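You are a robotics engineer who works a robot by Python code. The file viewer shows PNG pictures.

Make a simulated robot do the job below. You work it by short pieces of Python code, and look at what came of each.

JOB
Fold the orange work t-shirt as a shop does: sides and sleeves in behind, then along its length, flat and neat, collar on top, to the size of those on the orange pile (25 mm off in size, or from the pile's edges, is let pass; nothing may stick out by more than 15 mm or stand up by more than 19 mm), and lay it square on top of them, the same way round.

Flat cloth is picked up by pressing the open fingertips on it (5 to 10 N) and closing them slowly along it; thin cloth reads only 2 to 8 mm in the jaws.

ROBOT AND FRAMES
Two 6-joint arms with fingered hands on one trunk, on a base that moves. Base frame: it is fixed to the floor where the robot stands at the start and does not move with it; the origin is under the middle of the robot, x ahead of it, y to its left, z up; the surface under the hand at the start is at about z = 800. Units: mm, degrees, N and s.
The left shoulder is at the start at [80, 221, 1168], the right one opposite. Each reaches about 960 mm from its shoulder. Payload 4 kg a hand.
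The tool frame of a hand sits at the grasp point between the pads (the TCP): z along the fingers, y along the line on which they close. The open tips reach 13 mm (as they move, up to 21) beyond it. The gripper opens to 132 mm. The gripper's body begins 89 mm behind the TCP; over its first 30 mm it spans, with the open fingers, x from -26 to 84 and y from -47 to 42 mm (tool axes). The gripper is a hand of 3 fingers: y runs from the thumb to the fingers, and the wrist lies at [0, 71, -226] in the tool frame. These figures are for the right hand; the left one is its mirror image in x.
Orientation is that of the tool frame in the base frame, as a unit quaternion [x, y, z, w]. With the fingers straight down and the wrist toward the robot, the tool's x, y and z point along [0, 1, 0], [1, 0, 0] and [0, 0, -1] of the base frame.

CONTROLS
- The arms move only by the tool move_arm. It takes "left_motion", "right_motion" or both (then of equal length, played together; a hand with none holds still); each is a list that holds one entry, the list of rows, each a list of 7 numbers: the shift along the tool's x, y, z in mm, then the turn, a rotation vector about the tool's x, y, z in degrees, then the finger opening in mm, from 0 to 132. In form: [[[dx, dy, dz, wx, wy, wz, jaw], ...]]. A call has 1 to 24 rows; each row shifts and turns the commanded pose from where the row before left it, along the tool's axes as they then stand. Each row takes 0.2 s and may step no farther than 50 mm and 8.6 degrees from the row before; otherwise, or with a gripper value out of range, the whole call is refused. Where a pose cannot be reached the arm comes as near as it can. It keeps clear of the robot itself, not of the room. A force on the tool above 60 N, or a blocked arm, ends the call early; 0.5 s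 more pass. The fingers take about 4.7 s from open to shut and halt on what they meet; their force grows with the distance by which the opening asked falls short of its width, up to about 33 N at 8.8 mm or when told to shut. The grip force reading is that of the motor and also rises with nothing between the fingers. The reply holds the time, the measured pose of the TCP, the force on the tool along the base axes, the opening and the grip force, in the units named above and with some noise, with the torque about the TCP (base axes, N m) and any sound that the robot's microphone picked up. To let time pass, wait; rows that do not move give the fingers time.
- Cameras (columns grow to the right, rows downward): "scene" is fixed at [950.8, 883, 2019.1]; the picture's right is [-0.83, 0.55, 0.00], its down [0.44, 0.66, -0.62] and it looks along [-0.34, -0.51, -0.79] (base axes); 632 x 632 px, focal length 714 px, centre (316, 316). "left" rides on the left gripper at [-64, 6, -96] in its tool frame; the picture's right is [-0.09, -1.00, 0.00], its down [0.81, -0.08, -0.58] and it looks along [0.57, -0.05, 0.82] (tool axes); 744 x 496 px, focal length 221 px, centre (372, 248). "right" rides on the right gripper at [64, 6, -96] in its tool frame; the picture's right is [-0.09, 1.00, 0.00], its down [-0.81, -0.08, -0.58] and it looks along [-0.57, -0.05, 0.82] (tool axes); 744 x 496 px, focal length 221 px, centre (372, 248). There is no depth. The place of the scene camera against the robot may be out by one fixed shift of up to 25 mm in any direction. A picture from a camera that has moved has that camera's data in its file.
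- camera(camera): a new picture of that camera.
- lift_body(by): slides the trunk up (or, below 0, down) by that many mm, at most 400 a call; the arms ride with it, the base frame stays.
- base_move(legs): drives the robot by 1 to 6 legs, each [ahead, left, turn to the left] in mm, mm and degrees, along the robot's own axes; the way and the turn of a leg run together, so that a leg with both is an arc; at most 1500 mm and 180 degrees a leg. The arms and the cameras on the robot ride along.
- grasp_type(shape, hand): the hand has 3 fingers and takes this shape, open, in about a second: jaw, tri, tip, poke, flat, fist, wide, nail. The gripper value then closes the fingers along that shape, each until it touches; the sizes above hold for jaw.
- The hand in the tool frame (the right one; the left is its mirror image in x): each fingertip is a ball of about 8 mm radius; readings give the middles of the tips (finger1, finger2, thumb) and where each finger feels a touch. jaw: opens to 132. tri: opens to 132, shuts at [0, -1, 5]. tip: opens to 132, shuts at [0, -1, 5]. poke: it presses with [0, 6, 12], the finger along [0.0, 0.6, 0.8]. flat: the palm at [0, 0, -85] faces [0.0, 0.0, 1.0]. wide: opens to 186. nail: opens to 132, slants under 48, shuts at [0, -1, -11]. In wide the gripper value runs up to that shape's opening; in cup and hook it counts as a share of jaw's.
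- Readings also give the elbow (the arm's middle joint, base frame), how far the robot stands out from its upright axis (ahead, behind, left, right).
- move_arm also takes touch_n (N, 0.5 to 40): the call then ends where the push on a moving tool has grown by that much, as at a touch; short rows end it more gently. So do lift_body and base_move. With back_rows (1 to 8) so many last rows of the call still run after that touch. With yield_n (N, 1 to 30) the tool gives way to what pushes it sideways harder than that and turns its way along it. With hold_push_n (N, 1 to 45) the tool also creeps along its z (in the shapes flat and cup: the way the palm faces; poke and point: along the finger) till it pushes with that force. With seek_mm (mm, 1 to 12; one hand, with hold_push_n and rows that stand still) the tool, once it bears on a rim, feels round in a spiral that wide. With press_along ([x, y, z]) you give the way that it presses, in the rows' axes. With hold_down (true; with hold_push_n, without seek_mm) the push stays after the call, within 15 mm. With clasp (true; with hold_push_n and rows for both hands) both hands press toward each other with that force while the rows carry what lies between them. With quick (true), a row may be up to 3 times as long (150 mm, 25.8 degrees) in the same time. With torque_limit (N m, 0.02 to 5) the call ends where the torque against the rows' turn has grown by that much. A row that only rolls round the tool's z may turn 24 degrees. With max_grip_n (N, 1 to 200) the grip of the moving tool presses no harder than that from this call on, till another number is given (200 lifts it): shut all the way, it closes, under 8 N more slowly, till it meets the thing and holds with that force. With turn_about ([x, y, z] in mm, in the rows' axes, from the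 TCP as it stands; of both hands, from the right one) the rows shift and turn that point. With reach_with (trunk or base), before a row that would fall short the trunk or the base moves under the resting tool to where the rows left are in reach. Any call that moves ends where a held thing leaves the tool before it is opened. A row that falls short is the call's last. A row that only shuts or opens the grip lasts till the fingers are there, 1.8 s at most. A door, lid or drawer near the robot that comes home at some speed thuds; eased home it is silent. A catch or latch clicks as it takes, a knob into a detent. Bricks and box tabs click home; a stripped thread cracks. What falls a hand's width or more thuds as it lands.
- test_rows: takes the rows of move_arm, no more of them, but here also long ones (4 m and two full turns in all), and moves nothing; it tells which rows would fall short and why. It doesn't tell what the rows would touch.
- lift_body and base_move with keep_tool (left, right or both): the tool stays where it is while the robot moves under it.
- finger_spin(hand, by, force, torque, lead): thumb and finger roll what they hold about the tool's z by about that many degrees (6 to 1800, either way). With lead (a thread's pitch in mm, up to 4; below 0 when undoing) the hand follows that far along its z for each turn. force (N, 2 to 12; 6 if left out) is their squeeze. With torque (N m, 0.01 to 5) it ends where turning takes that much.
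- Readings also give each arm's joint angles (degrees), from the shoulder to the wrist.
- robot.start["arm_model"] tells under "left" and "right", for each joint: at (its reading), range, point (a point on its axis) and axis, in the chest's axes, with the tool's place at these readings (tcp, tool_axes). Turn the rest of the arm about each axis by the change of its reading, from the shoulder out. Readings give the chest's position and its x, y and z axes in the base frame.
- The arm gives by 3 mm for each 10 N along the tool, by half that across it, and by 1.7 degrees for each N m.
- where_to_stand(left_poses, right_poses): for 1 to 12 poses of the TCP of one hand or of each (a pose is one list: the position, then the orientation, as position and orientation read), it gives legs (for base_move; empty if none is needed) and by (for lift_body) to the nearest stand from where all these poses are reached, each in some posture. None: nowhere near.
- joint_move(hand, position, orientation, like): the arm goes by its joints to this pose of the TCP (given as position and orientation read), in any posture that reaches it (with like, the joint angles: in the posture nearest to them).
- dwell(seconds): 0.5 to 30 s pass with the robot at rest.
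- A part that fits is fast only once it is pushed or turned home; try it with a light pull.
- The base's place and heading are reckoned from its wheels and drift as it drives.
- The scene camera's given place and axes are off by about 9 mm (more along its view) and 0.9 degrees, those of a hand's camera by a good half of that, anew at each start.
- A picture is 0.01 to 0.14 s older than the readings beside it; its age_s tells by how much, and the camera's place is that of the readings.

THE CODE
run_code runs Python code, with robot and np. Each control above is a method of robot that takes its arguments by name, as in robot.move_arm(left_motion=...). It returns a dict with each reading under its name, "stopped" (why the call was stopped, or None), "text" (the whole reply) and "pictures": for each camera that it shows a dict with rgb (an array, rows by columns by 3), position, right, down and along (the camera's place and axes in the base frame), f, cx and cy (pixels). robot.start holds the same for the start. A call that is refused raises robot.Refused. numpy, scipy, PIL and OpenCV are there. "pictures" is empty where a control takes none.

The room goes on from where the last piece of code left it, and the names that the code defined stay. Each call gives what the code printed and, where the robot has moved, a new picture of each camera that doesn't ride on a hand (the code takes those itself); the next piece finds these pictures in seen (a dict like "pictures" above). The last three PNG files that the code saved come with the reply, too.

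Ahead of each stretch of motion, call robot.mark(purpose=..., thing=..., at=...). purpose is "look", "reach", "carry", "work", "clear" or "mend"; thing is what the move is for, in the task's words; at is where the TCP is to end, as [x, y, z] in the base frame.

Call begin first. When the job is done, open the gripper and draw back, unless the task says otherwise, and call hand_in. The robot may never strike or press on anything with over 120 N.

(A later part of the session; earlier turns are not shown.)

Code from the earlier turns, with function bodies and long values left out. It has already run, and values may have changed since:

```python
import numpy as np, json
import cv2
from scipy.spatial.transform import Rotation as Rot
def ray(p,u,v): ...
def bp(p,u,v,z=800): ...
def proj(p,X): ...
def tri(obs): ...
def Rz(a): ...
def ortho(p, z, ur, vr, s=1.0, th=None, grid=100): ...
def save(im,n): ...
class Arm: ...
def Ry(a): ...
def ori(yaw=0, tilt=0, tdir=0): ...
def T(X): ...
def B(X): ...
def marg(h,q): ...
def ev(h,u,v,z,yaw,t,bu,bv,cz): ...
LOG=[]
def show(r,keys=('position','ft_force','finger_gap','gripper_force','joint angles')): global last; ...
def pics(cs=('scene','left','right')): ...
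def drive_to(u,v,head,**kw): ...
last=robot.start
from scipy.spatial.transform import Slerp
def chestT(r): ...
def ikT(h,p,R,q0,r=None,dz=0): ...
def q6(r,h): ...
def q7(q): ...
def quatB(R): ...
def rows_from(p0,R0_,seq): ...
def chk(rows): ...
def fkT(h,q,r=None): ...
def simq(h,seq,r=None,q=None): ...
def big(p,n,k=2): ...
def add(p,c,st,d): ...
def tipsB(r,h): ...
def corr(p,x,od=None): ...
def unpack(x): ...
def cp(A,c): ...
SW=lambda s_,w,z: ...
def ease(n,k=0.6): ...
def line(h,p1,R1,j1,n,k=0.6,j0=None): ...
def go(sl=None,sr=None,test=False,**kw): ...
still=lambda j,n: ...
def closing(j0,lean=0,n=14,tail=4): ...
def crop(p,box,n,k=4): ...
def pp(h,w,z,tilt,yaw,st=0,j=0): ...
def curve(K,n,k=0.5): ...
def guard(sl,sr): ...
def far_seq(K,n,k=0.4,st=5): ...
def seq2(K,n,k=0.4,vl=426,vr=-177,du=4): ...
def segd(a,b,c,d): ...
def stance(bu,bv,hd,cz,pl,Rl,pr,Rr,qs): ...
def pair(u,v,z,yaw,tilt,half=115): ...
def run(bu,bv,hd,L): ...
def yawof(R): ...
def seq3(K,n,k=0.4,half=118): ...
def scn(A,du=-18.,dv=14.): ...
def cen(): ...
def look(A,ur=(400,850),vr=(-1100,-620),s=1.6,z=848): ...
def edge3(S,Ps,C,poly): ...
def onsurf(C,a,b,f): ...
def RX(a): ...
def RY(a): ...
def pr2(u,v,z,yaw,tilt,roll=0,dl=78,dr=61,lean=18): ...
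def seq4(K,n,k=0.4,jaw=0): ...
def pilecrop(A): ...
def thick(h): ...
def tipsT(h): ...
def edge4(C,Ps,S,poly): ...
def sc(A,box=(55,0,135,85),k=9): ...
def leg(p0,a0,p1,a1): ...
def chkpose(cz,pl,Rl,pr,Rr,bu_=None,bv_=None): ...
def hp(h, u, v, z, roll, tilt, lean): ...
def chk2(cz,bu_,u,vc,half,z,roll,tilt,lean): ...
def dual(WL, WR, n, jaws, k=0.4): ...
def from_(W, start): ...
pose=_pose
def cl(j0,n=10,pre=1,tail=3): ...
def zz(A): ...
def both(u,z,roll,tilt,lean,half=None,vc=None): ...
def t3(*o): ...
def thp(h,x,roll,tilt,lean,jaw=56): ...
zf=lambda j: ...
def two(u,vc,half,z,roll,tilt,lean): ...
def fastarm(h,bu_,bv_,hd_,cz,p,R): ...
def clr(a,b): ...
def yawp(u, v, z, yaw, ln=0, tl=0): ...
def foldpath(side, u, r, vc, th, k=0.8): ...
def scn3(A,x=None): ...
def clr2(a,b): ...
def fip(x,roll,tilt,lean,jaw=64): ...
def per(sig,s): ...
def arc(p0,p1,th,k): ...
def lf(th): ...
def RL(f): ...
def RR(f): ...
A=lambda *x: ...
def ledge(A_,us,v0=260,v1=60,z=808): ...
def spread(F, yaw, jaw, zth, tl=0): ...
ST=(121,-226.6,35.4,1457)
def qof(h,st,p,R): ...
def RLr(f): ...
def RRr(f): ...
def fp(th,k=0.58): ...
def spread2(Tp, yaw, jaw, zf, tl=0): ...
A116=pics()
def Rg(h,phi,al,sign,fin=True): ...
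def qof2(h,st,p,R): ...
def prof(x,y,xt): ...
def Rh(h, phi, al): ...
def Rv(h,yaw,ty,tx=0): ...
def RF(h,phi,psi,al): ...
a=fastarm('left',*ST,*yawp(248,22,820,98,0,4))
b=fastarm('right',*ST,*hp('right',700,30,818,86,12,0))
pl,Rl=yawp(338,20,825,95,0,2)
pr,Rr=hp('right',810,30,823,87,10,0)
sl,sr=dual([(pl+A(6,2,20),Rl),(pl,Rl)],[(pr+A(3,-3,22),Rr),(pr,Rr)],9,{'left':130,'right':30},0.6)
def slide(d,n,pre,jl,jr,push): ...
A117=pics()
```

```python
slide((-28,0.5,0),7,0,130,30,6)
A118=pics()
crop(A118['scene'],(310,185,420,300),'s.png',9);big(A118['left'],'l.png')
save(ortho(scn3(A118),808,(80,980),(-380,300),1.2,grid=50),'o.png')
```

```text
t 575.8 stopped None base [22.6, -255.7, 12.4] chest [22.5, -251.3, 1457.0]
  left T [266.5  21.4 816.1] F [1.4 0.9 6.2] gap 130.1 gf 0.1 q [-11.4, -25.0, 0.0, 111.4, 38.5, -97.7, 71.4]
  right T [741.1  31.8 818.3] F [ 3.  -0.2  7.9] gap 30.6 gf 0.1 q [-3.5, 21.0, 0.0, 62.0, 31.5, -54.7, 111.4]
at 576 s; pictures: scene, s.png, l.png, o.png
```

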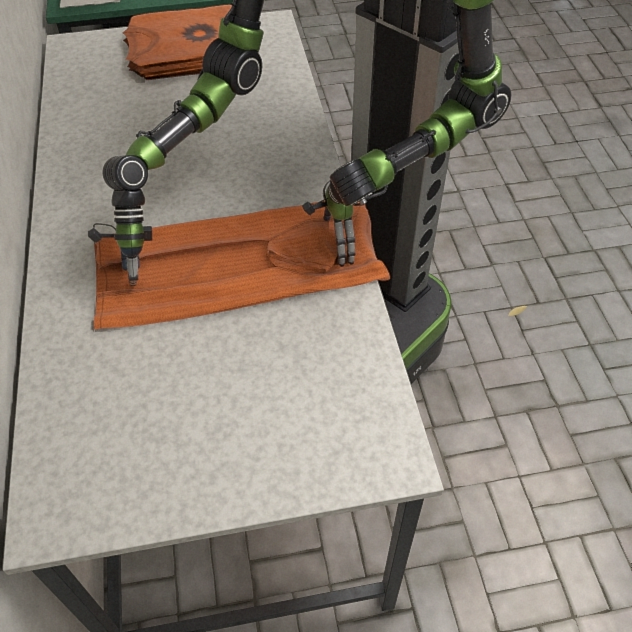

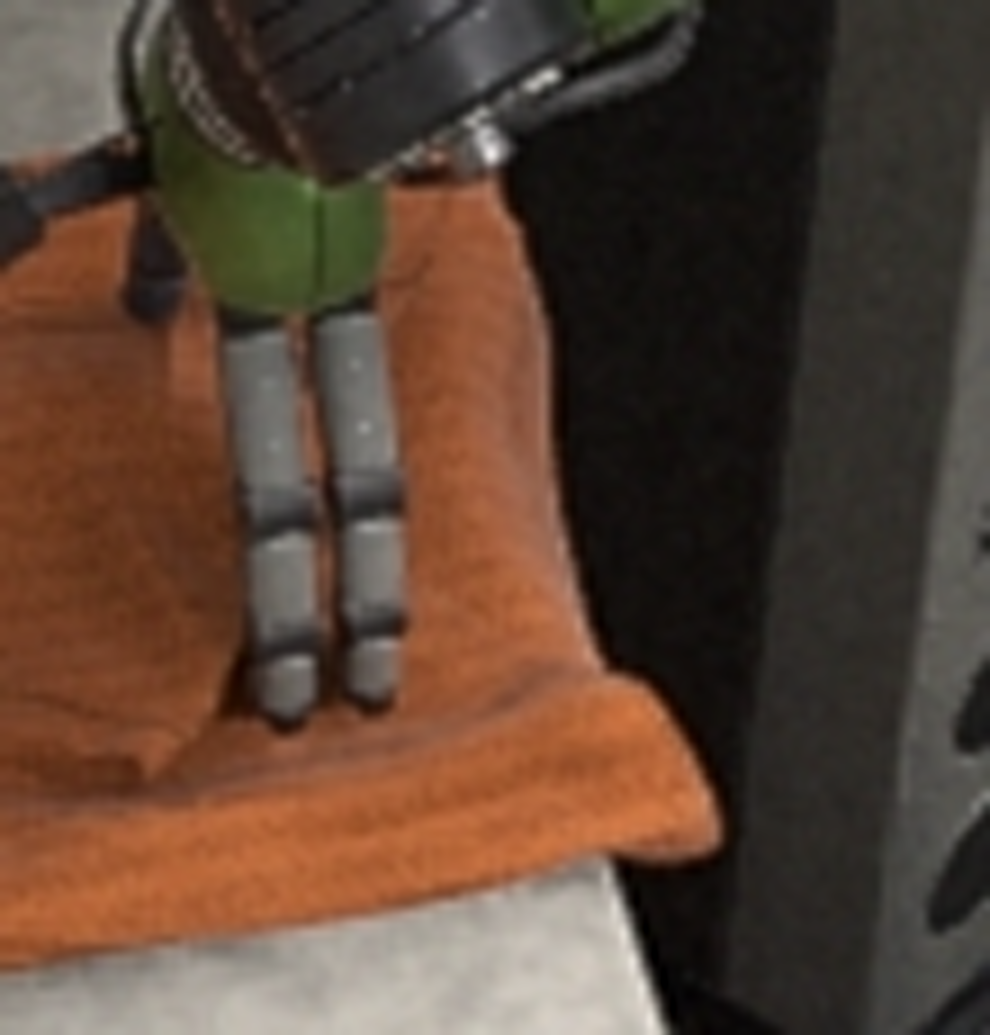

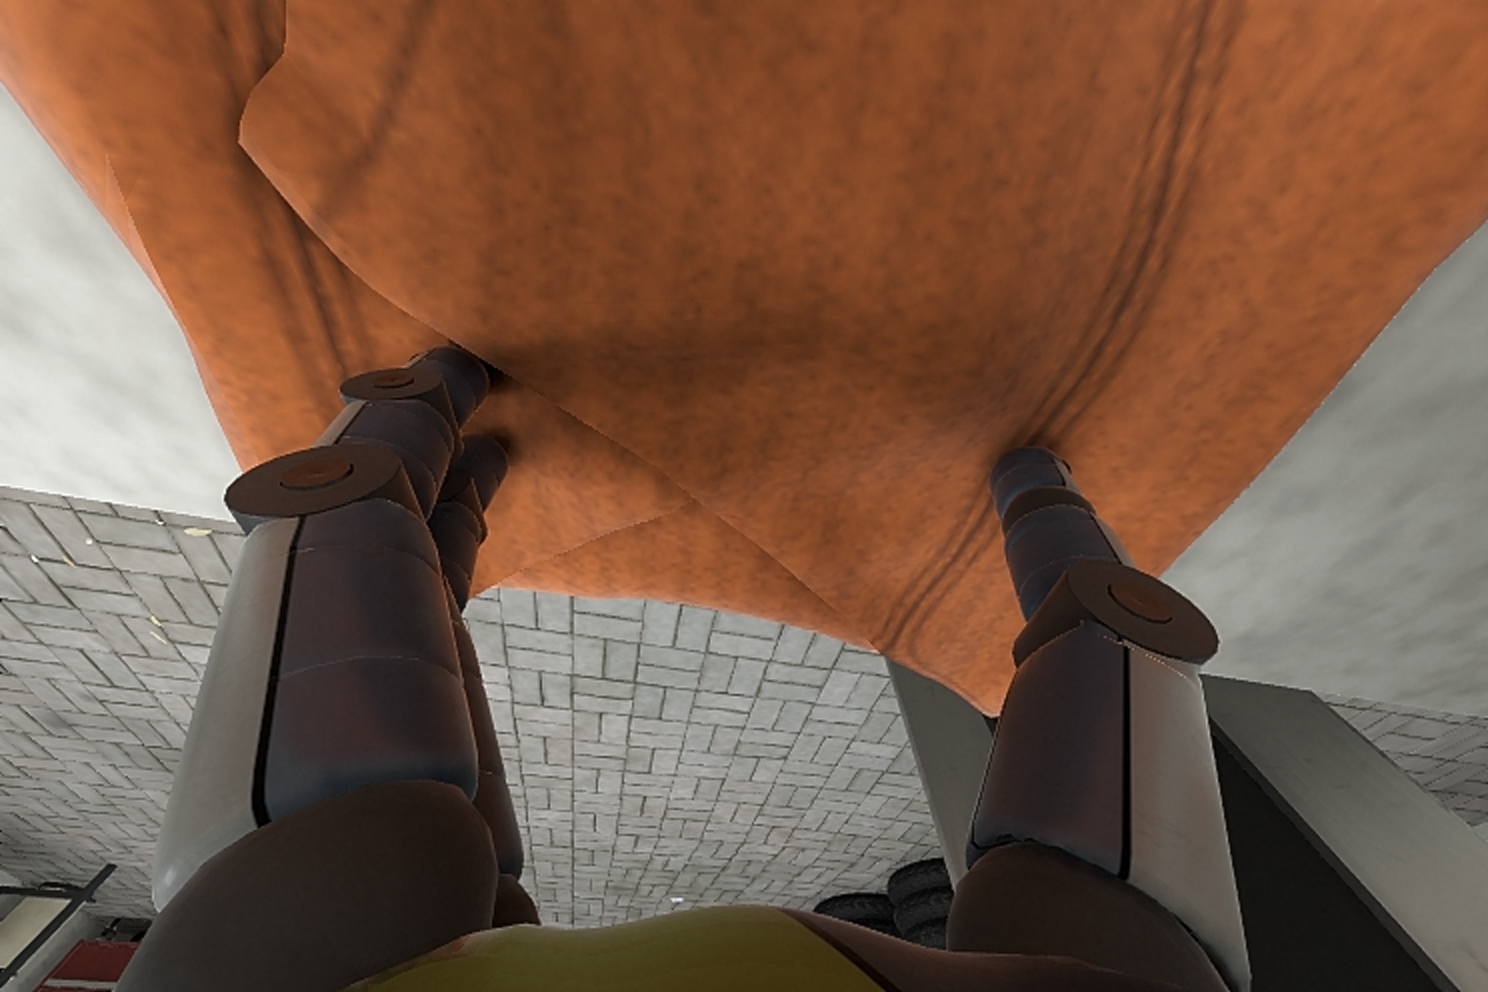

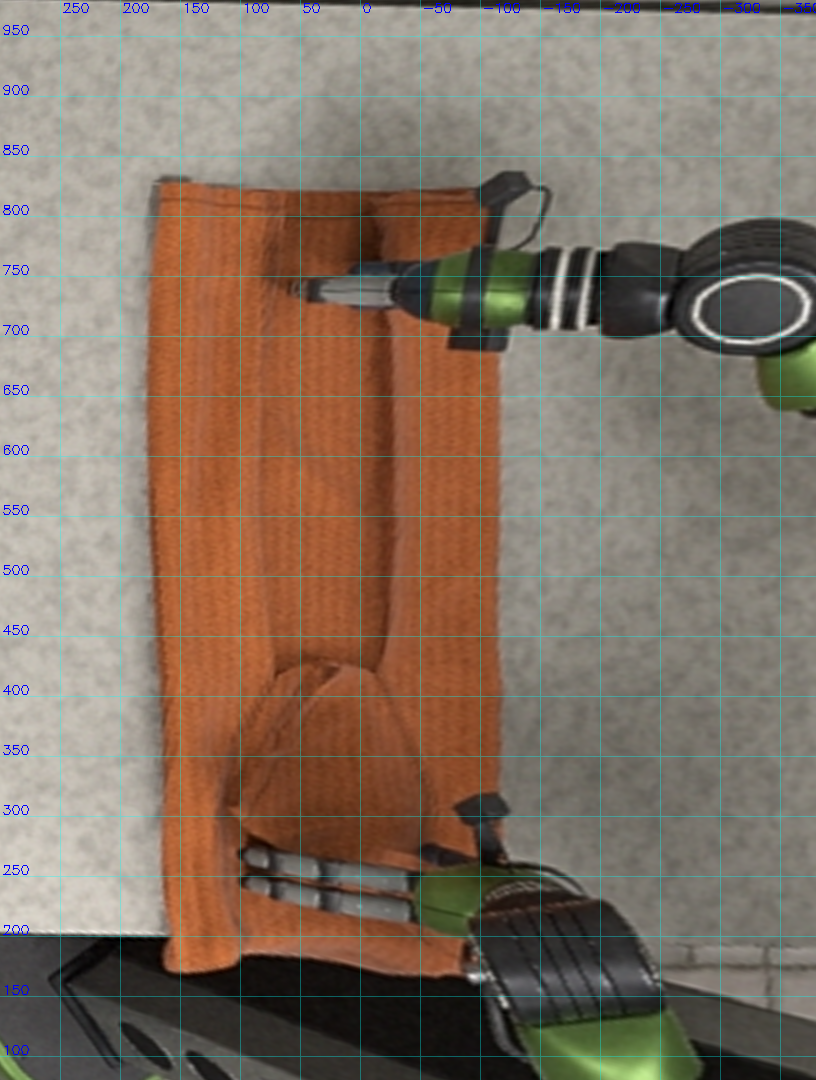

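```python
for i,(o,r) in enumerate(LOG[:75]):
    if 'left_position' not in r: continue
    pl,Rl=pose(r,'left');pr,Rr=pose(r,'right')
    print(i,r['time'],pl.round(),'y',Rl[:,1].round(1),'z',Rl[:,2].round(1),r['left_finger_gap'],'|',pr.round(),r['right_finger_gap'],r['chest position'][2])
```

```text
0 0.0 [221. 840. 777.] y [0.9 0.3 0.3] z [ 0.2  0.4 -0.9] 131.8 | [ 331.  -80. 1210.] 131.8 1167.6
1 3.3 [ 222.  840. 1006.] y [0.9 0.3 0.3] z [ 0.2  0.4 -0.9] 131.8 | [ 331.  -80. 1438.] 131.8 1397.7
2 5.9 [ 531.  865. 1007.] y [ 0.9 -0.1  0.3] z [ 0.3  0.3 -0.9] 131.8 | [ 245.  -16. 1439.] 131.8 1397.5
3 13.7 [ 531.  865. 1007.] y [ 0.9 -0.1  0.3] z [ 0.3  0.3 -0.9] 131.8 | [ 398. -199.  950.] 131.8 1397.5
4 19.7 [412. 419. 950.] y [-1.  -0.3 -0. ] z [ 0.  0. -1.] 59.8 | [ 398. -201.  950.] 131.8 1397.5
5 25.2 [412. 424. 816.] y [-1.  -0.2  0. ] z [ 0.  0. -1.] 55.2 | [ 396. -190.  816.] 53.8 1397.5
6 33.7 [412. 424. 813.] y [-1.  -0.2  0. ] z [-0. -0. -1.] 11.7 | [ 396. -189.  814.] 10.9 1397.6
7 35.1 [468. 424. 896.] y [-1.  -0.2 -0.1] z [ 0.1 -0.  -1. ] 11.5 | [ 451. -193.  896.] 10.2 1397.5
8 40.3 [ 657.  420. 1078.] y [-0.9 -0.3 -0.3] z [ 0.3 -0.  -1. ] 11.5 | [ 640. -198. 1079.] 10.1 1397.5
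9 45.4 [390. 426. 836.] y [-0.9 -0.2 -0.5] z [ 0.5 -0.  -0.9] 11.4 | [ 387. -189.  843.] 9.9 1397.5
10 49.7 [374. 426. 830.] y [-0.9 -0.2 -0.5] z [ 0.5 -0.  -0.9] 33.9 | [ 365. -189.  828.] 31.4 1397.5
11 53.1 [656. 414. 933.] y [-1.  -0.3  0. ] z [-0.  0. -1.] 57.3 | [ 641. -197.  934.] 55.8 1397.5
12 57.5 [658. 426. 816.] y [-1.  -0.2  0. ] z [-0. -0. -1.] 54.4 | [ 655. -176.  817.] 54.2 1397.5
13 65.5 [657. 426. 813.] y [-1.  -0.2  0. ] z [-0. -0. -1.] 11.8 | [ 654. -176.  814.] 13.1 1397.6
14 69.2 [602. 427. 955.] y [-1.  -0.3 -0. ] z [ 0.  0. -1.] 11.0 | [ 600. -177.  955.] 12.8 1432.5
15 71.5 [ 407.  429. 1066.] y [-0.9 -0.4  0. ] z [-0. -0. -1.] 11.0 | [ 402. -177. 1067.] 12.8 1432.5
16 75.9 [472. 429. 984.] y [-0.9 -0.3  0.2] z [-0.2  0.  -1. ] 11.0 | [ 468. -177.  984.] 12.6 1432.5
17 81.2 [659. 428. 843.] y [-0.9 -0.2  0.3] z [-0.3 -0.  -1. ] 11.0 | [ 653. -179.  841.] 12.2 1432.5
18 82.9 [680. 427. 843.] y [-0.9 -0.2  0.3] z [-0.3 -0.  -1. ] 11.0 | [ 674. -179.  842.] 12.2 1432.5
19 86.6 [718. 425. 823.] y [-0.9 -0.2  0.3] z [-0.3  0.  -1. ] 11.0 | [ 713. -179.  824.] 12.2 1432.4
20 90.2 [720. 425. 898.] y [-1.  -0.2  0.2] z [-0.2 -0.  -1. ] 55.0 | [ 715. -179.  898.] 54.7 1431.7
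21 93.9 [746. 424. 816.] y [-1.  -0.2  0.1] z [-0.1 -0.  -1. ] 44.3 | [ 739. -174.  818.] 43.4 1431.8
22 96.7 [727. 419. 814.] y [-1.  -0.2  0.1] z [-0.1 -0.  -1. ] 11.7 | [ 719. -175.  815.] 15.0 1431.8
23 105.8 [ 449.  426. 1080.] y [-0.9 -0.4  0. ] z [-0. -0. -1.] 11.2 | [ 439. -176. 1080.] 13.3 1431.7
24 111.2 [422. 426. 998.] y [-0.9 -0.3  0.1] z [-0.1  0.  -1. ] 11.0 | [ 414. -176.  999.] 13.3 1431.7
25 113.8 [475. 425. 999.] y [-0.9 -0.3  0.1] z [-0.1  0.  -1. ] 11.0 | [ 467. -177. 1000.] 13.3 1431.7
26 119.2 [660. 424. 848.] y [-0.9 -0.2  0.3] z [-0.3 -0.  -0.9] 10.9 | [ 653. -177.  847.] 11.2 1431.7
27 121.4 [670. 424. 928.] y [-0.9 -0.2  0.3] z [-0.3  0.  -1. ] 10.9 | [ 666. -177.  928.] 11.2 1431.7
28 125.0 [719. 425. 824.] y [-0.9 -0.2  0.3] z [-0.3 -0.  -1. ] 10.9 | [ 717. -177.  825.] 11.2 1431.7
29 127.7 [711. 425. 915.] y [-1.  -0.2  0.1] z [-0.1  0.  -1. ] 53.4 | [ 707. -176.  916.] 53.0 1431.7
30 130.1 [717.  26. 915.] y [-0.9  0.5  0.1] z [-0.1  0.1 -1. ] 53.4 | [ 326. -432.  915.] 53.1 1431.7
31 135.8 [716. 116. 845.] y [-0. -1.  0.] z [-0. -0. -1.] 64.3 | [483. 116. 845.] 64.3 1431.7
32 138.8 [715. 116. 818.] y [ 0. -1.  0.] z [-0. -0. -1.] 65.0 | [483. 116. 820.] 65.3 1431.8
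33 147.9 [716. 115. 815.] y [ 0. -1.  0.] z [-0. -0. -1.] 15.5 | [483. 116. 817.] 15.4 1431.8
34 151.8 [ 745.    4. 1053.] y [ 0.1 -0.5  0.8] z [ 0.2 -0.8 -0.6] 14.4 | [ 517.  -54. 1051.] 15.2 1431.7
35 155.1 [ 745.    5. 1202.] y [ 0.1 -0.5  0.8] z [ 0.2 -0.8 -0.6] 14.4 | [ 517.  -53. 1200.] 15.2 1581.4
36 160.5 [ 765. -191. 1236.] y [ 0.5 -0.4  0.8] z [ 0.6 -0.5 -0.6] 14.2 | [ 609. -366. 1237.] 15.0 1581.1
37 160.5 [ 765. -191. 1236.] y [ 0.5 -0.4  0.8] z [ 0.6 -0.5 -0.6] 14.2 | [ 609. -366. 1237.] 15.0 1581.1
38 170.0 [ 722. -785. 1236.] y [ 0.6 -0.   0.8] z [ 0.8 -0.  -0.6] 14.2 | [  718. -1020.  1237.] 14.4 1581.1
39 175.4 [ 769. -731. 1143.] y [0.6 0.  0.8] z [ 0.8  0.  -0.6] 14.1 | [ 777. -966. 1143.] 14.2 1497.2
40 179.4 [ 712. -731. 1116.] y [0.5 0.  0.8] z [ 0.8  0.  -0.5] 14.1 | [ 715. -968. 1116.] 14.2 1497.2
41 182.3 [ 625. -733. 1114.] y [0.6 0.  0.8] z [ 0.8  0.  -0.6] 14.1 | [ 630. -970. 1114.] 14.2 1497.2
42 191.8 [ 392. -740.  878.] y [0.8 0.  0.6] z [ 0.6  0.  -0.8] 14.1 | [ 397. -976.  879.] 13.4 1497.3
43 197.3 [ 392. -780.  880.] y [0.8 0.  0.6] z [ 0.6 -0.3 -0.8] 29.3 | [ 395. -919.  880.] 28.5 1497.3
44 200.2 [ 393. -780.  879.] y [0.8 0.  0.6] z [ 0.6 -0.3 -0.8] 12.5 | [ 395. -919.  880.] 13.3 1497.3
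45 204.2 [ 400. -780.  904.] y [0.6 0.  0.8] z [ 0.7 -0.3 -0.6] 11.2 | [ 404. -918.  904.] 12.2 1497.2
46 206.1 [ 410. -776.  896.] y [0.6 0.  0.8] z [ 0.7 -0.3 -0.6] 27.2 | [ 404. -918.  904.] 12.2 1497.2
47 208.5 [ 398. -776.  903.] y [0.6 0.  0.8] z [ 0.8 -0.3 -0.6] 57.9 | [ 413. -919.  932.] 12.2 1497.2
48 211.8 [ 403. -776.  892.] y [0.6 0.  0.8] z [ 0.8 -0.3 -0.6] 14.7 | [ 413. -919.  932.] 12.0 1497.2
49 218.5 [ 425. -776.  930.] y [0.6 0.  0.8] z [ 0.8 -0.3 -0.6] 14.7 | [ 401. -920.  902.] 57.3 1497.2
50 222.0 [ 425. -776.  930.] y [0.6 0.  0.8] z [ 0.8 -0.3 -0.6] 14.7 | [ 408. -919.  892.] 15.0 1497.2
51 230.1 [ 756. -771. 1178.] y [0.4 0.2 0.9] z [ 0.9 -0.4 -0.3] 14.7 | [ 759. -914. 1176.] 14.4 1497.2
52 241.4 [ 721. -769. 1187.] y [0.8 0.  0.6] z [ 0.6 -0.2 -0.8] 13.4 | [ 724. -916. 1188.] 14.1 1497.2
53 246.8 [ 862. -146. 1187.] y [0.8 0.  0.6] z [ 0.6 -0.2 -0.7] 13.4 | [ 869. -293. 1188.] 14.1 1497.2
54 255.3 [ 546. -190.  836.] y [ 0.8 -0.   0.6] z [ 0.6 -0.3 -0.8] 13.4 | [ 545. -335.  835.] 14.1 1497.2
55 268.9 [ 788. -150.  888.] y [0. 1. 0.] z [ 0.1  0.  -1. ] 42.6 | [ 788. -440.  888.] 43.8 1422.0
56 274.1 [ 815. -160.  816.] y [-0.3  1.   0. ] z [-0.  0. -1.] 40.3 | [ 820. -398.  820.] 37.4 1422.4
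57 280.5 [ 815. -160.  816.] y [-0.3  1.   0. ] z [-0.  0. -1.] 33.0 | [ 820. -398.  818.] 31.8 1422.4
58 286.5 [ 815. -160.  815.] y [-0.3  1.   0. ] z [-0.  0. -1.] 1.6 | [ 818. -398.  816.] 11.5 1422.5
59 290.4 [ 697. -160.  933.] y [0.8 0.5 0.2] z [ 0.5 -0.5 -0.7] 1.3 | [ 698. -397.  935.] 11.0 1422.5
60 297.3 [ 698. -160. 1083.] y [0.8 0.5 0.2] z [ 0.5 -0.5 -0.7] 1.3 | [ 699. -396. 1084.] 10.9 1572.0
61 314.6 [ 256. -162.  836.] y [ 0.9 -0.   0.5] z [ 0.5 -0.1 -0.9] 1.1 | [ 253. -396.  836.] 10.6 1572.1
62 323.2 [ 302. -139.  974.] y [ 0.9 -0.   0.5] z [ 0.5 -0.  -0.9] 49.4 | [ 298. -419.  973.] 49.8 1572.0
63 326.1 [ 358. -250.  934.] y [0.8 0.6 0.2] z [ 0.3 -0.  -1. ] 55.7 | [ 331. -520.  975.] 49.8 1572.0
64 329.5 [ 366. -242.  846.] y [0.8 0.6 0.2] z [ 0.2 -0.  -1. ] 13.0 | [ 331. -520.  975.] 49.8 1572.0
65 331.7 [ 420. -250.  950.] y [0.8 0.5 0.4] z [ 0.4 -0.  -0.9] 10.9 | [ 331. -520.  975.] 49.8 1572.0
66 335.1 [ 569. -240. 1151.] y [0.7 0.2 0.7] z [ 0.8 -0.2 -0.6] 10.6 | [ 331. -520.  975.] 49.8 1572.0
67 340.4 [ 700. -236.  980.] y [0.6 0.1 0.8] z [ 0.8 -0.2 -0.6] 10.6 | [ 430. -431.  992.] 49.8 1431.7
68 349.6 [ 816. -245.  851.] y [0.8 0.1 0.6] z [ 0.7 -0.1 -0.7] 10.6 | [ 501. -420.  984.] 49.8 1432.0
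69 355.4 [729. -19. 990.] y [0.7 0.1 0.7] z [ 0.7 -0.2 -0.7] 59.5 | [ 534. -235.  926.] 54.9 1432.0
70 359.1 [729. -19. 989.] y [0.7 0.1 0.7] z [ 0.7 -0.2 -0.7] 59.5 | [ 627. -198.  887.] 55.0 1432.0
71 364.2 [730. -20. 990.] y [0.7 0.1 0.7] z [ 0.7 -0.2 -0.7] 59.5 | [ 626. -179.  834.] 11.0 1432.0
72 364.2 [730. -20. 990.] y [0.7 0.1 0.7] z [ 0.7 -0.2 -0.7] 59.5 | [ 626. -179.  834.] 11.0 1432.0
73 369.2 [ 640. -151.  944.] y [ 0.7 -0.   0.7] z [ 0.6 -0.3 -0.7] 55.5 | [ 719. -562. 1009.] 10.6 1432.0
74 372.2 [ 673. -305.  896.] y [ 0.9 -0.   0.5] z [ 0.5 -0.3 -0.8] 55.5 | [ 719. -562. 1009.] 10.6 1432.0
at 576 s; pictures: none, as the robot has not moved
```

```python
ims=[]
for i in(33,34,35,36):
    o=LOG[i][0]
    if 'scene' in o: ims.append(cv2.resize(o['scene']['rgb'][60:400,20:360],None,fx=2,fy=2,interpolation=cv2.INTER_CUBIC))
while len(ims)<4: ims.append(ims[-1])
save(np.vstack([np.hstack(ims[:2]),np.hstack(ims[2:4])]),'s.png')
ims=[LOG[i][0][c]['rgb'] for i in(34,35,38) for c in('left','right') if c in LOG[i][0]]
while len(ims)<6: ims.append(ims[-1])
save(np.vstack([np.hstack(ims[k:k+2]) for k in(0,2,4)]),'l.png')
```

```text
at 576 s; pictures: s.png, l.png
```

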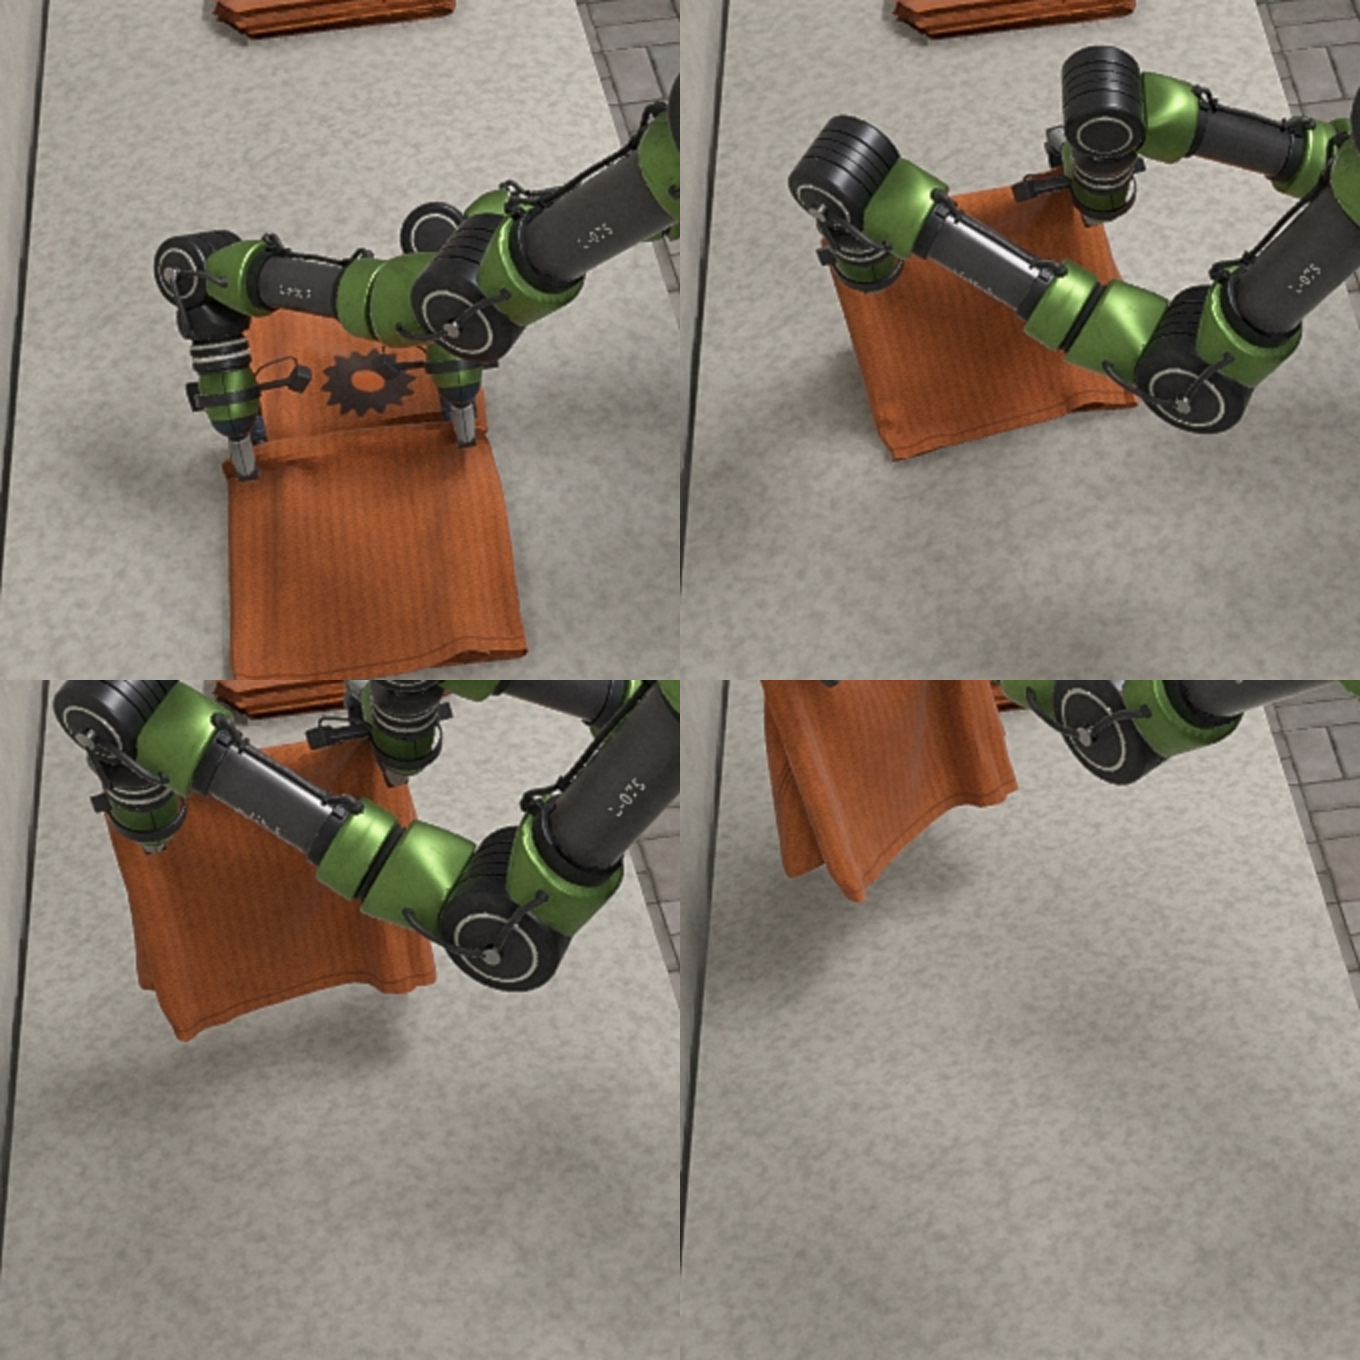

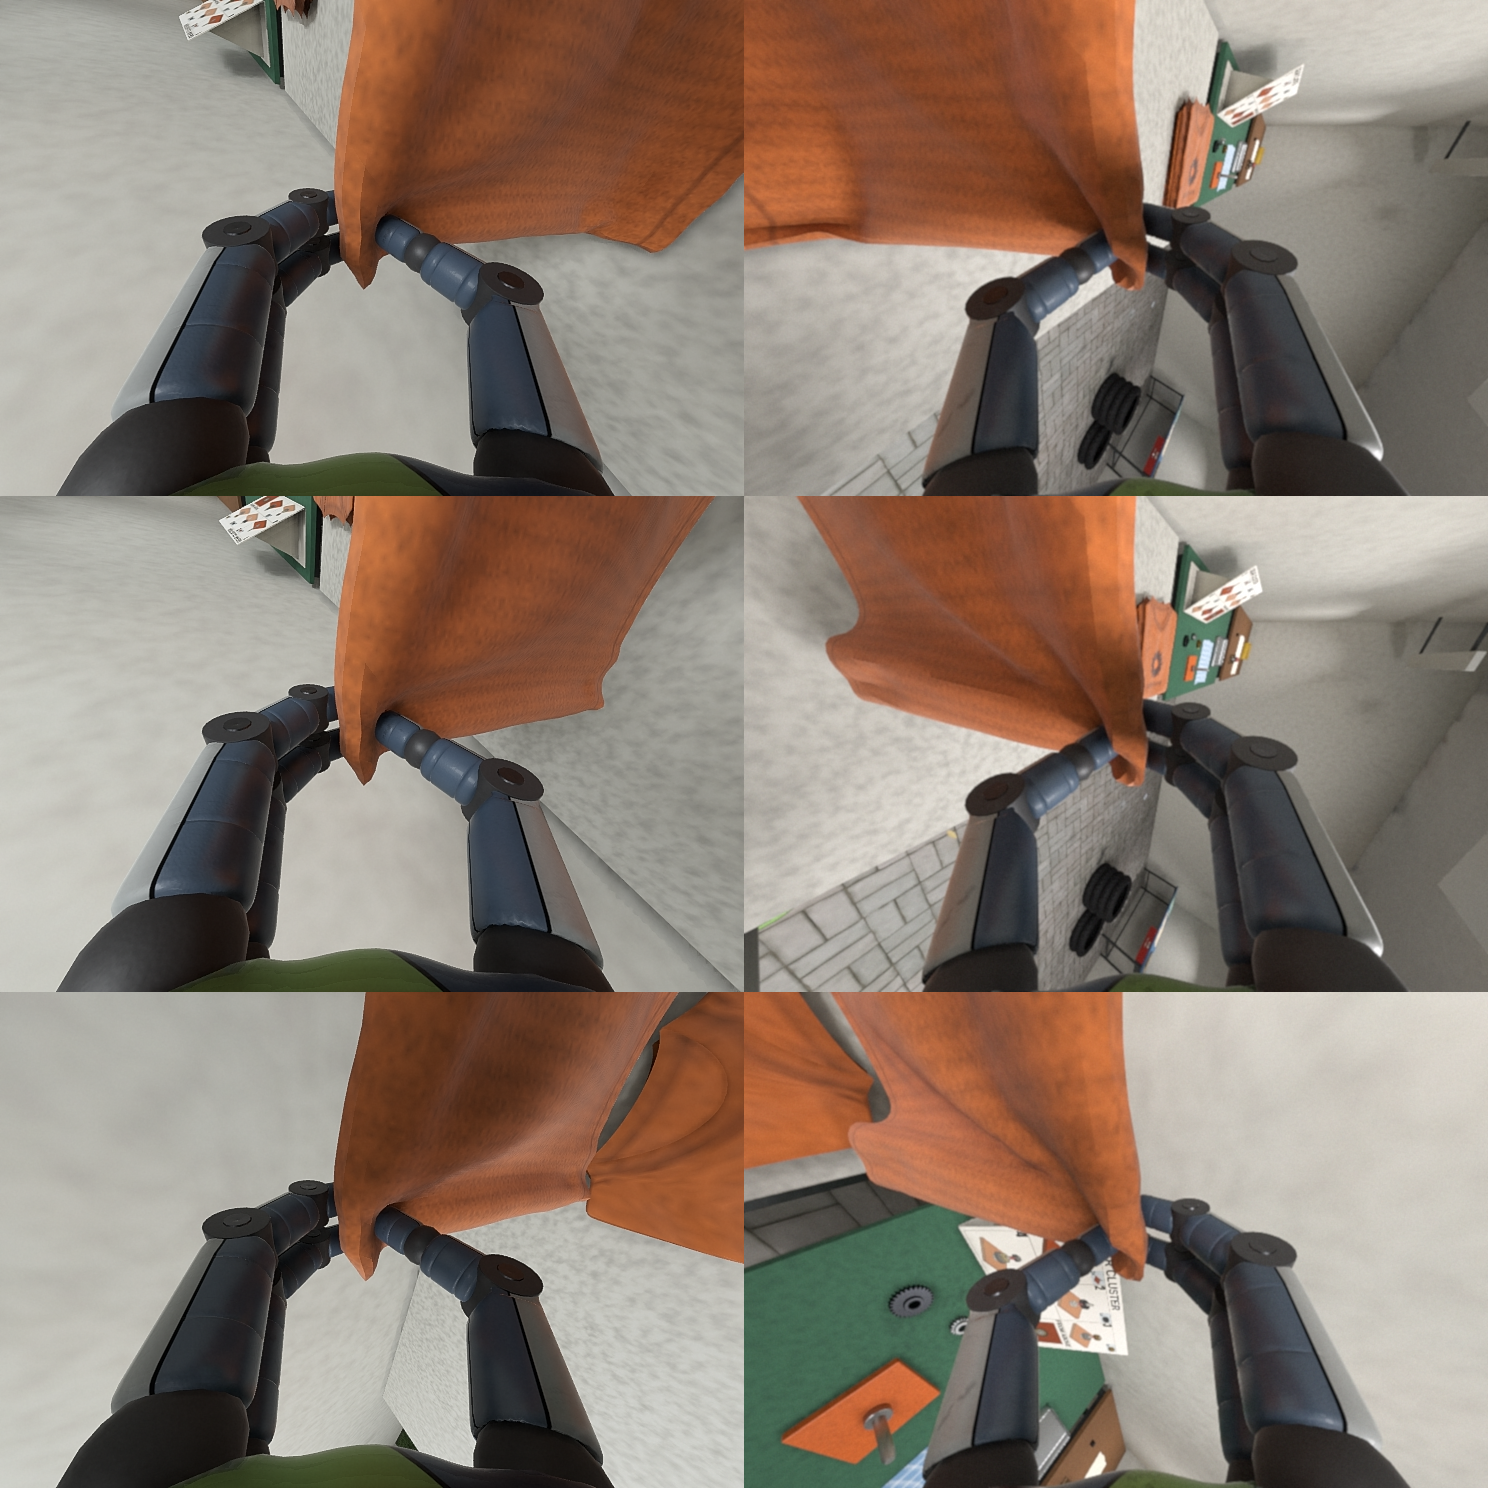

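```python
for yaw in(20,30):
  for ty,tx in((15,0),(22,0),(15,6),(22,6)):
    row=[]
    for bu_ in(90,135):
      for cz in(1280,1330,1380):
        a=qof2('left',(bu_,30,0,cz),A(822,116,815),Rv('left',yaw,ty,tx))
        row.append((a[0],bu_,cz,a[1]))
    row.sort(reverse=True);print(yaw,ty,tx,row[0],[r[:3] for r in row[1:]])
for phi in(25,60):
  for al in(-25,-40):
    row=[]
    for bu_ in(-200,-280,-360,-440):
      for cz in(1280,1330,1380):
        a=qof2('left',(bu_,22,0,cz),A(185,116,822),RF('left',phi,0,al))
        row.append((a[0],bu_,cz,a[1]))
    row.sort(reverse=True);print(phi,al,row[0],[r[:3] for r in row[1:8]])
```

```text
20 15 0 (8, 135, 1330, [-5.0, 60.0, 12.0, 28.0, -104.0, 18.0]) [(-9, 135, 1380), (-9, 135, 1280), (-11, 90, 1280), (-24, 90, 1330), (-41, 90, 1380)]
20 22 0 (7, 135, 1330, [-3.0, 53.0, 24.0, 33.0, -108.0, 16.0]) [(-5, 135, 1380), (-5, 90, 1280), (-12, 135, 1280), (-19, 90, 1330), (-37, 90, 1380)]
20 15 6 (9, 135, 1380, [-6.0, 56.0, 12.0, 26.0, -95.0, 17.0]) [(8, 90, 1280), (4, 135, 1330), (-6, 90, 1330), (-16, 135, 1280), (-23, 90, 1380)]
20 22 6 (16, 135, 1380, [-3.0, 49.0, 24.0, 31.0, -99.0, 14.0]) [(8, 90, 1280), (4, 135, 1330), (-1, 90, 1330), (-14, 135, 1280), (-19, 90, 1380)]
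30 15 0 (7, 135, 1330, [-4.0, 50.0, 33.0, 34.0, -108.0, 32.0]) [(1, 135, 1380), (1, 90, 1280), (-8, 135, 1280), (-13, 90, 1330), (-31, 90, 1380)]
30 22 0 (9, 90, 1280, [-2.0, 63.0, 12.0, 37.0, -102.0, 23.0]) [(8, 135, 1380), (6, 135, 1330), (-6, 135, 1280), (-6, 90, 1330), (-24, 90, 1380)]
30 15 6 (16, 135, 1380, [-5.0, 46.0, 31.0, 30.0, -99.0, 30.0]) [(8, 90, 1280), (6, 135, 1330), (3, 90, 1330), (-5, 135, 1280), (-14, 90, 1380)]
30 22 6 (18, 90, 1330, [-3.0, 55.0, 20.0, 35.0, -96.0, 24.0]) [(16, 135, 1380), (8, 90, 1280), (7, 135, 1330), (0, 135, 1280), (-7, 90, 1380)]
25 -25 (47, -440, 1380, [-8.0, 2.0, 90.0, 8.0, -68.0, -19.0]) [(44, -360, 1380), (39, -440, 1330), (36, -360, 1330), (35, -280, 1380), (30, -440, 1280), (29, -360, 1280), (28, -200, 1380)]
25 -40 (27, -440, 1380, [-9.0, 9.0, 88.0, 3.0, -88.0, -15.0]) [(26, -280, 1380), (26, -360, 1380), (25, -200, 1380), (19, -440, 1330), (18, -280, 1330), (17, -200, 1330), (17, -360, 1330)]
60 -25 (37, -440, 1380, [3.0, 13.0, 76.0, 23.0, -78.0, -66.0]) [(34, -360, 1380), (33, -200, 1380), (33, -280, 1380), (29, -440, 1330), (26, -280, 1330), (26, -360, 1330), (25, -200, 1330)]
60 -40 (26, -440, 1380, [-2.0, 16.0, 79.0, 9.0, -89.0, -58.0]) [(24, -200, 1380), (22, -360, 1380), (21, -280, 1380), (18, -440, 1330), (15, -200, 1330), (14, -360, 1330), (13, -280, 1330)]
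at 576 s; pictures: none, as the robot has not moved
```

```python
for yaw,ty,tx in((32,20,0),(32,20,2),(38,20,0),(38,16,0)):
  for bu_ in(115,135):
    print(yaw,ty,tx,bu_,[(cz,qof2('left',(bu_,30,0,cz),A(820,118,815),Rv('left',yaw,ty,tx))[0]) for cz in(1320,1340,1360,1380)])
R=Rv('left',35,20,0)
print('camera inner extent',R@A(-100,6,-96),R@A(-84,-30,-110),'wrist',R@A(0,71,-226))
for f in(0,.25,.5,.75,1):
    R=RF('left',32,160*(1-f),88-128*f);print(f,(R@A(-100,6,-96)).round(),R[:,2].round(2),R[:,1].round(2))
print(np.degrees(Rot.from_matrix(Rv('left',35,20,0).T@RF('left',32,160,80)).magnitude()))
print(ledge(A118,range(200,830,40)));print(ledge(A118,range(200,830,40),-330,-50))
```

```text
32 20 0 115 [(1320, 9), (1340, 16), (1360, 4), (1380, -4)]
32 20 0 135 [(1320, 4), (1340, 8), (1360, 12), (1380, 13)]
32 20 2 115 [(1320, 9), (1340, 13), (1360, 10), (1380, 2)]
32 20 2 135 [(1320, 5), (1340, 8), (1360, 11), (1380, 16)]
38 20 0 115 [(1320, 10), (1340, 14), (1360, 18), (1380, 4)]
38 20 0 135 [(1320, 6), (1340, 9), (1360, 13), (1380, 17)]
38 16 0 115 [(1320, 10), (1340, 15), (1360, 6), (1380, -1)]
38 16 0 135 [(1320, 6), (1340, 9), (1360, 13), (1380, 18)]
camera inner extent [ 40.  -46.6 124.4] [ -0.9 -51.  132.1] wrist [ 13.8 104.  212.4]
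0 [ 25. -80. 111.] [ 0.3 -0.  -0.9] [0.8 0.5 0.3]
0.25 [-15. -54. 127.] [ 0.5 -0.3 -0.8] [0.8 0.4 0.3]
0.5 [-56. -37. 122.] [ 0.5 -0.5 -0.7] [0.8 0.2 0.5]
0.75 [-89. -35. 100.] [ 0.6 -0.5 -0.7] [ 0.7 -0.1  0.7]
1 [-112.  -48.   66.] [ 0.7 -0.4 -0.6] [ 0.6 -0.3  0.8]
12.086416520488376
200:159.0 240:164.0 280:165.5 320:164.0 360:164.0 400:166.0 440:169.0 480:171.5 520:173.5 560:175.5 600:177.0 640:178.0 680:177.0 720:176.5 760:174.0 800:169.0
200:-77.0 240:None 280:-95.0 320:-108.5 360:-116.0 400:-117.0 440:-114.5 480:-114.0 520:-114.5 560:-115.5 600:-116.0 640:-116.0 680:-115.5 720:None 760:None 800:-104.5
at 576 s; pictures: none, as the robot has not moved
```

```python
def rel(p,R,st0,st1):
    # pose (p,R) meant for stance st1, as it must be held at stance st0
    Q=Rz(np.radians(st0[2]-st1[2]));return Q@(np.array(p,float)-A(st1[0],st1[1],0))+A(st0[0],st0[1],0),Q@R
def stnow():
    x,y,h_=last['robot x, y, heading'];P=T([x,y,0]);return (float(P[0]),float(P[1]),h_+23,last['chest position'][2])
S0=stnow();S1=(126,31,0,1365)
tl_=rel((815,119,940),Rv('left',34,20),S0,S1);tr_=rel((815,-57,940),Rv('right',34,20),S0,S1)
W={}
for h,tg in(('left',tl_),('right',tr_)):
    p0,R0_=pose(last,h);g=Slerp([0,1],Rot.from_matrix([R0_,tg[1]]))
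    W[h]=[(p0+A(0,0,30),R0_),(p0+(tg[0]-p0)*.2+A(0,0,48),g(.2).as_matrix()),(p0+(tg[0]-p0)*.6+A(0,0,35),g(.6).as_matrix()),tg]
sl,sr=dual(W['left'],W['right'],20,{'left':[130,130,110,70,38],'right':[30,30,33,36,38]},0.45)
js=np.r_[130,130,np.linspace(130,38,19)[1:]];sl=[(p,R,float(j)) for (p,R,_),j in zip(sl,js)]
print([round(clr2(fastarm('left',*S0,a[0],a[1])[1],fastarm('right',*S0,b[0],b[1])[1])[0]) for a,b in list(zip(sl,sr))[3::4]])
robot.mark(purpose='reach',thing='hem of the t-shirt',at=[float(x) for x in B([820,119,826])])
if guard(sl,sr):
    go(sl,sr)
    S0=stnow();L=leg(np.array(S0[:2]),S0[2],np.array(S1[:2],float),S1[2]);print(L)
    # where the base passes on this arc
    for f in(.25,.5,.75,1):
        da=np.radians(L[2]*f);k=np.sin(da/2)/(da/2);d=Rz(np.radians(S0[2])+da/2)@A(L[0]*f*k,L[1]*f*k,0);print((np.array(S0[:2])+d[:2]).round(),S0[2]+L[2]*f)
```

```text
[381, 355, 267, 203, 176]
left hand would fall short: row 9, 10, 12 (row 9: joint 5 at its end (1 is at the shoulder); short by 20.0 mm and 2.0 degrees; another posture of the arm reaches the last pose; with reach_with the robot looks for a place from which the rows are in reach)
left fingertips at the last pose, as now bent (base frame): [[737.0, 24.0, 932.0], [720.0, 40.0, 924.0], [626.0, -75.0, 930.0]]
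right fingertips at the last pose, as now bent (base frame): [[738.0, -190.0, 935.0], [731.0, -211.0, 926.0], [690.0, -184.0, 932.0]]
at 576 s; pictures: scene
```

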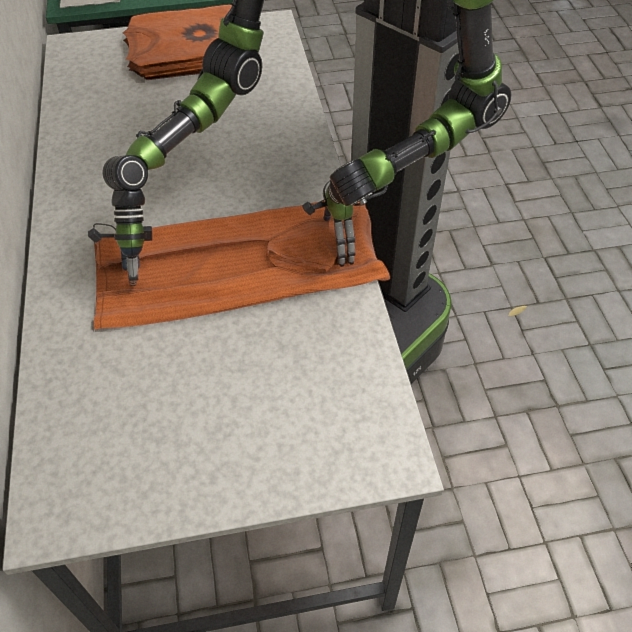

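```python
ax=Rz(np.radians(S0[2]))@A(0,-1,0)
def tip(R,a): return Rot.from_rotvec(ax*np.radians(a)).as_matrix()@R
w=W['left'];WL=[(w[0][0],tip(w[0][1],3)),(w[1][0],tip(w[1][1],14)),(w[2][0],tip(w[2][1],14)),w[3]]
sl,sr=dual(WL,W['right'],20,{'left':[130,130,110,70,38],'right':[30,30,33,36,38]},0.45)
sl=[(p,R,float(j)) for (p,R,_),j in zip(sl,js)]
print([qof('left',S0,p,R)[0] for p,R,_ in sl[::2]])
print([round(min((p+R@A(0,s*(j/2+8.5),5))[2] for s in(1,-1))) for p,R,j in sl])
if guard(sl,sr):
    go(sl,sr)
    S0=stnow();L=leg(np.array(S0[:2]),S0[2],np.array(S1[:2],float),S1[2]);print(L)
    for f in(.25,.5,.75,1):
        da=np.radians(L[2]*f);k=np.sin(da/2)/(da/2);d=Rz(np.radians(S0[2])+da/2)@A(L[0]*f*k,L[1]*f*k,0);print((np.array(S0[:2])+d[:2]).round(),S0[2]+L[2]*f)
```

```text
[16, 16, 15, 13, 9, 7, 5, 3, 3, 5]
[827, 841, 852, 861, 869, 876, 884, 891, 898, 904, 909, 913, 918, 922, 926, 929, 931, 933, 935, 935]
t 581.2 stopped None base [22.6, -255.7, 12.4] chest [26.7, -250.2, 1456.9]
  left T [630.8 245.2 933.6] F [-2.1  1.5 -0.6] gap 38.2 gf 0.0 q [-3.2, 43.3, 0.0, 42.8, 38.8, -107.8, 35.0]
  right T [731.7 100.2 935.4] F [-0.7  0.  -0.5] gap 36.8 gf 0.0 q [-2.2, 41.9, 0.0, 45.5, 38.8, -109.1, 34.4]
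[84.67828068351722, 247.6640612700952, -35.4]
[ 107. -163.] 26.549999999999997
[103. -97.] 17.7
[110. -32.] 8.850000000000001
[126.  31.] 0.0
at 581 s; pictures: scene
```

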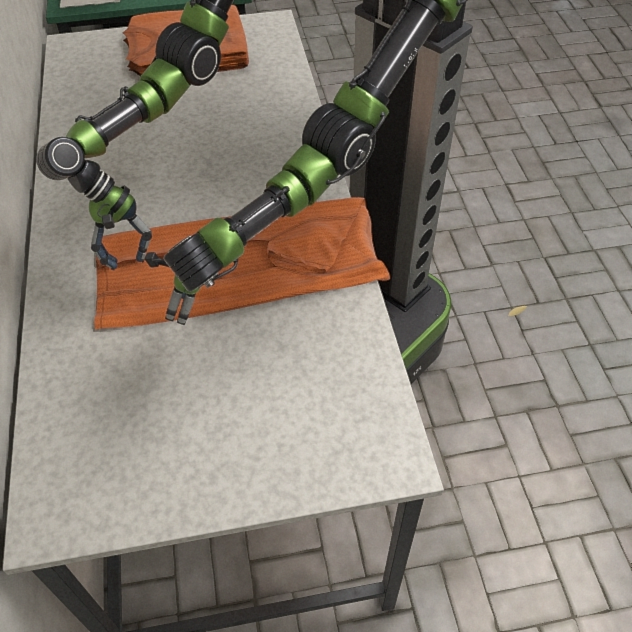

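```python
r=robot.base_move(legs=[L]);show(r);print(stnow())
A119=pics();big(A119['left'],'l.png');big(A119['right'],'r.png')
save(ortho(scn3(A119),808,(80,980),(-380,300),1.2,grid=50),'o.png')
```

```text
t 584.1 stopped None base [127.4, -13.9, -23.5] chest [131.4, -18.0, 1456.9]
  left T [812.3 109.4 933.4] F [-0.9  2.7 -0.4] gap 38.2 gf 0.0 q [-3.2, 43.1, 0.0, 43.0, 38.8, -107.9, 35.1]
  right T [808.3 -66.9 935. ] F [-0.4  0.8 -0.2] gap 36.8 gf 0.1 q [-2.2, 41.8, 0.0, 45.6, 38.8, -109.1, 34.4]
(122.70348101584182, 36.984128306544555, -0.5, 1456.9)
at 584 s; pictures: scene, l.png, r.png, o.png
```

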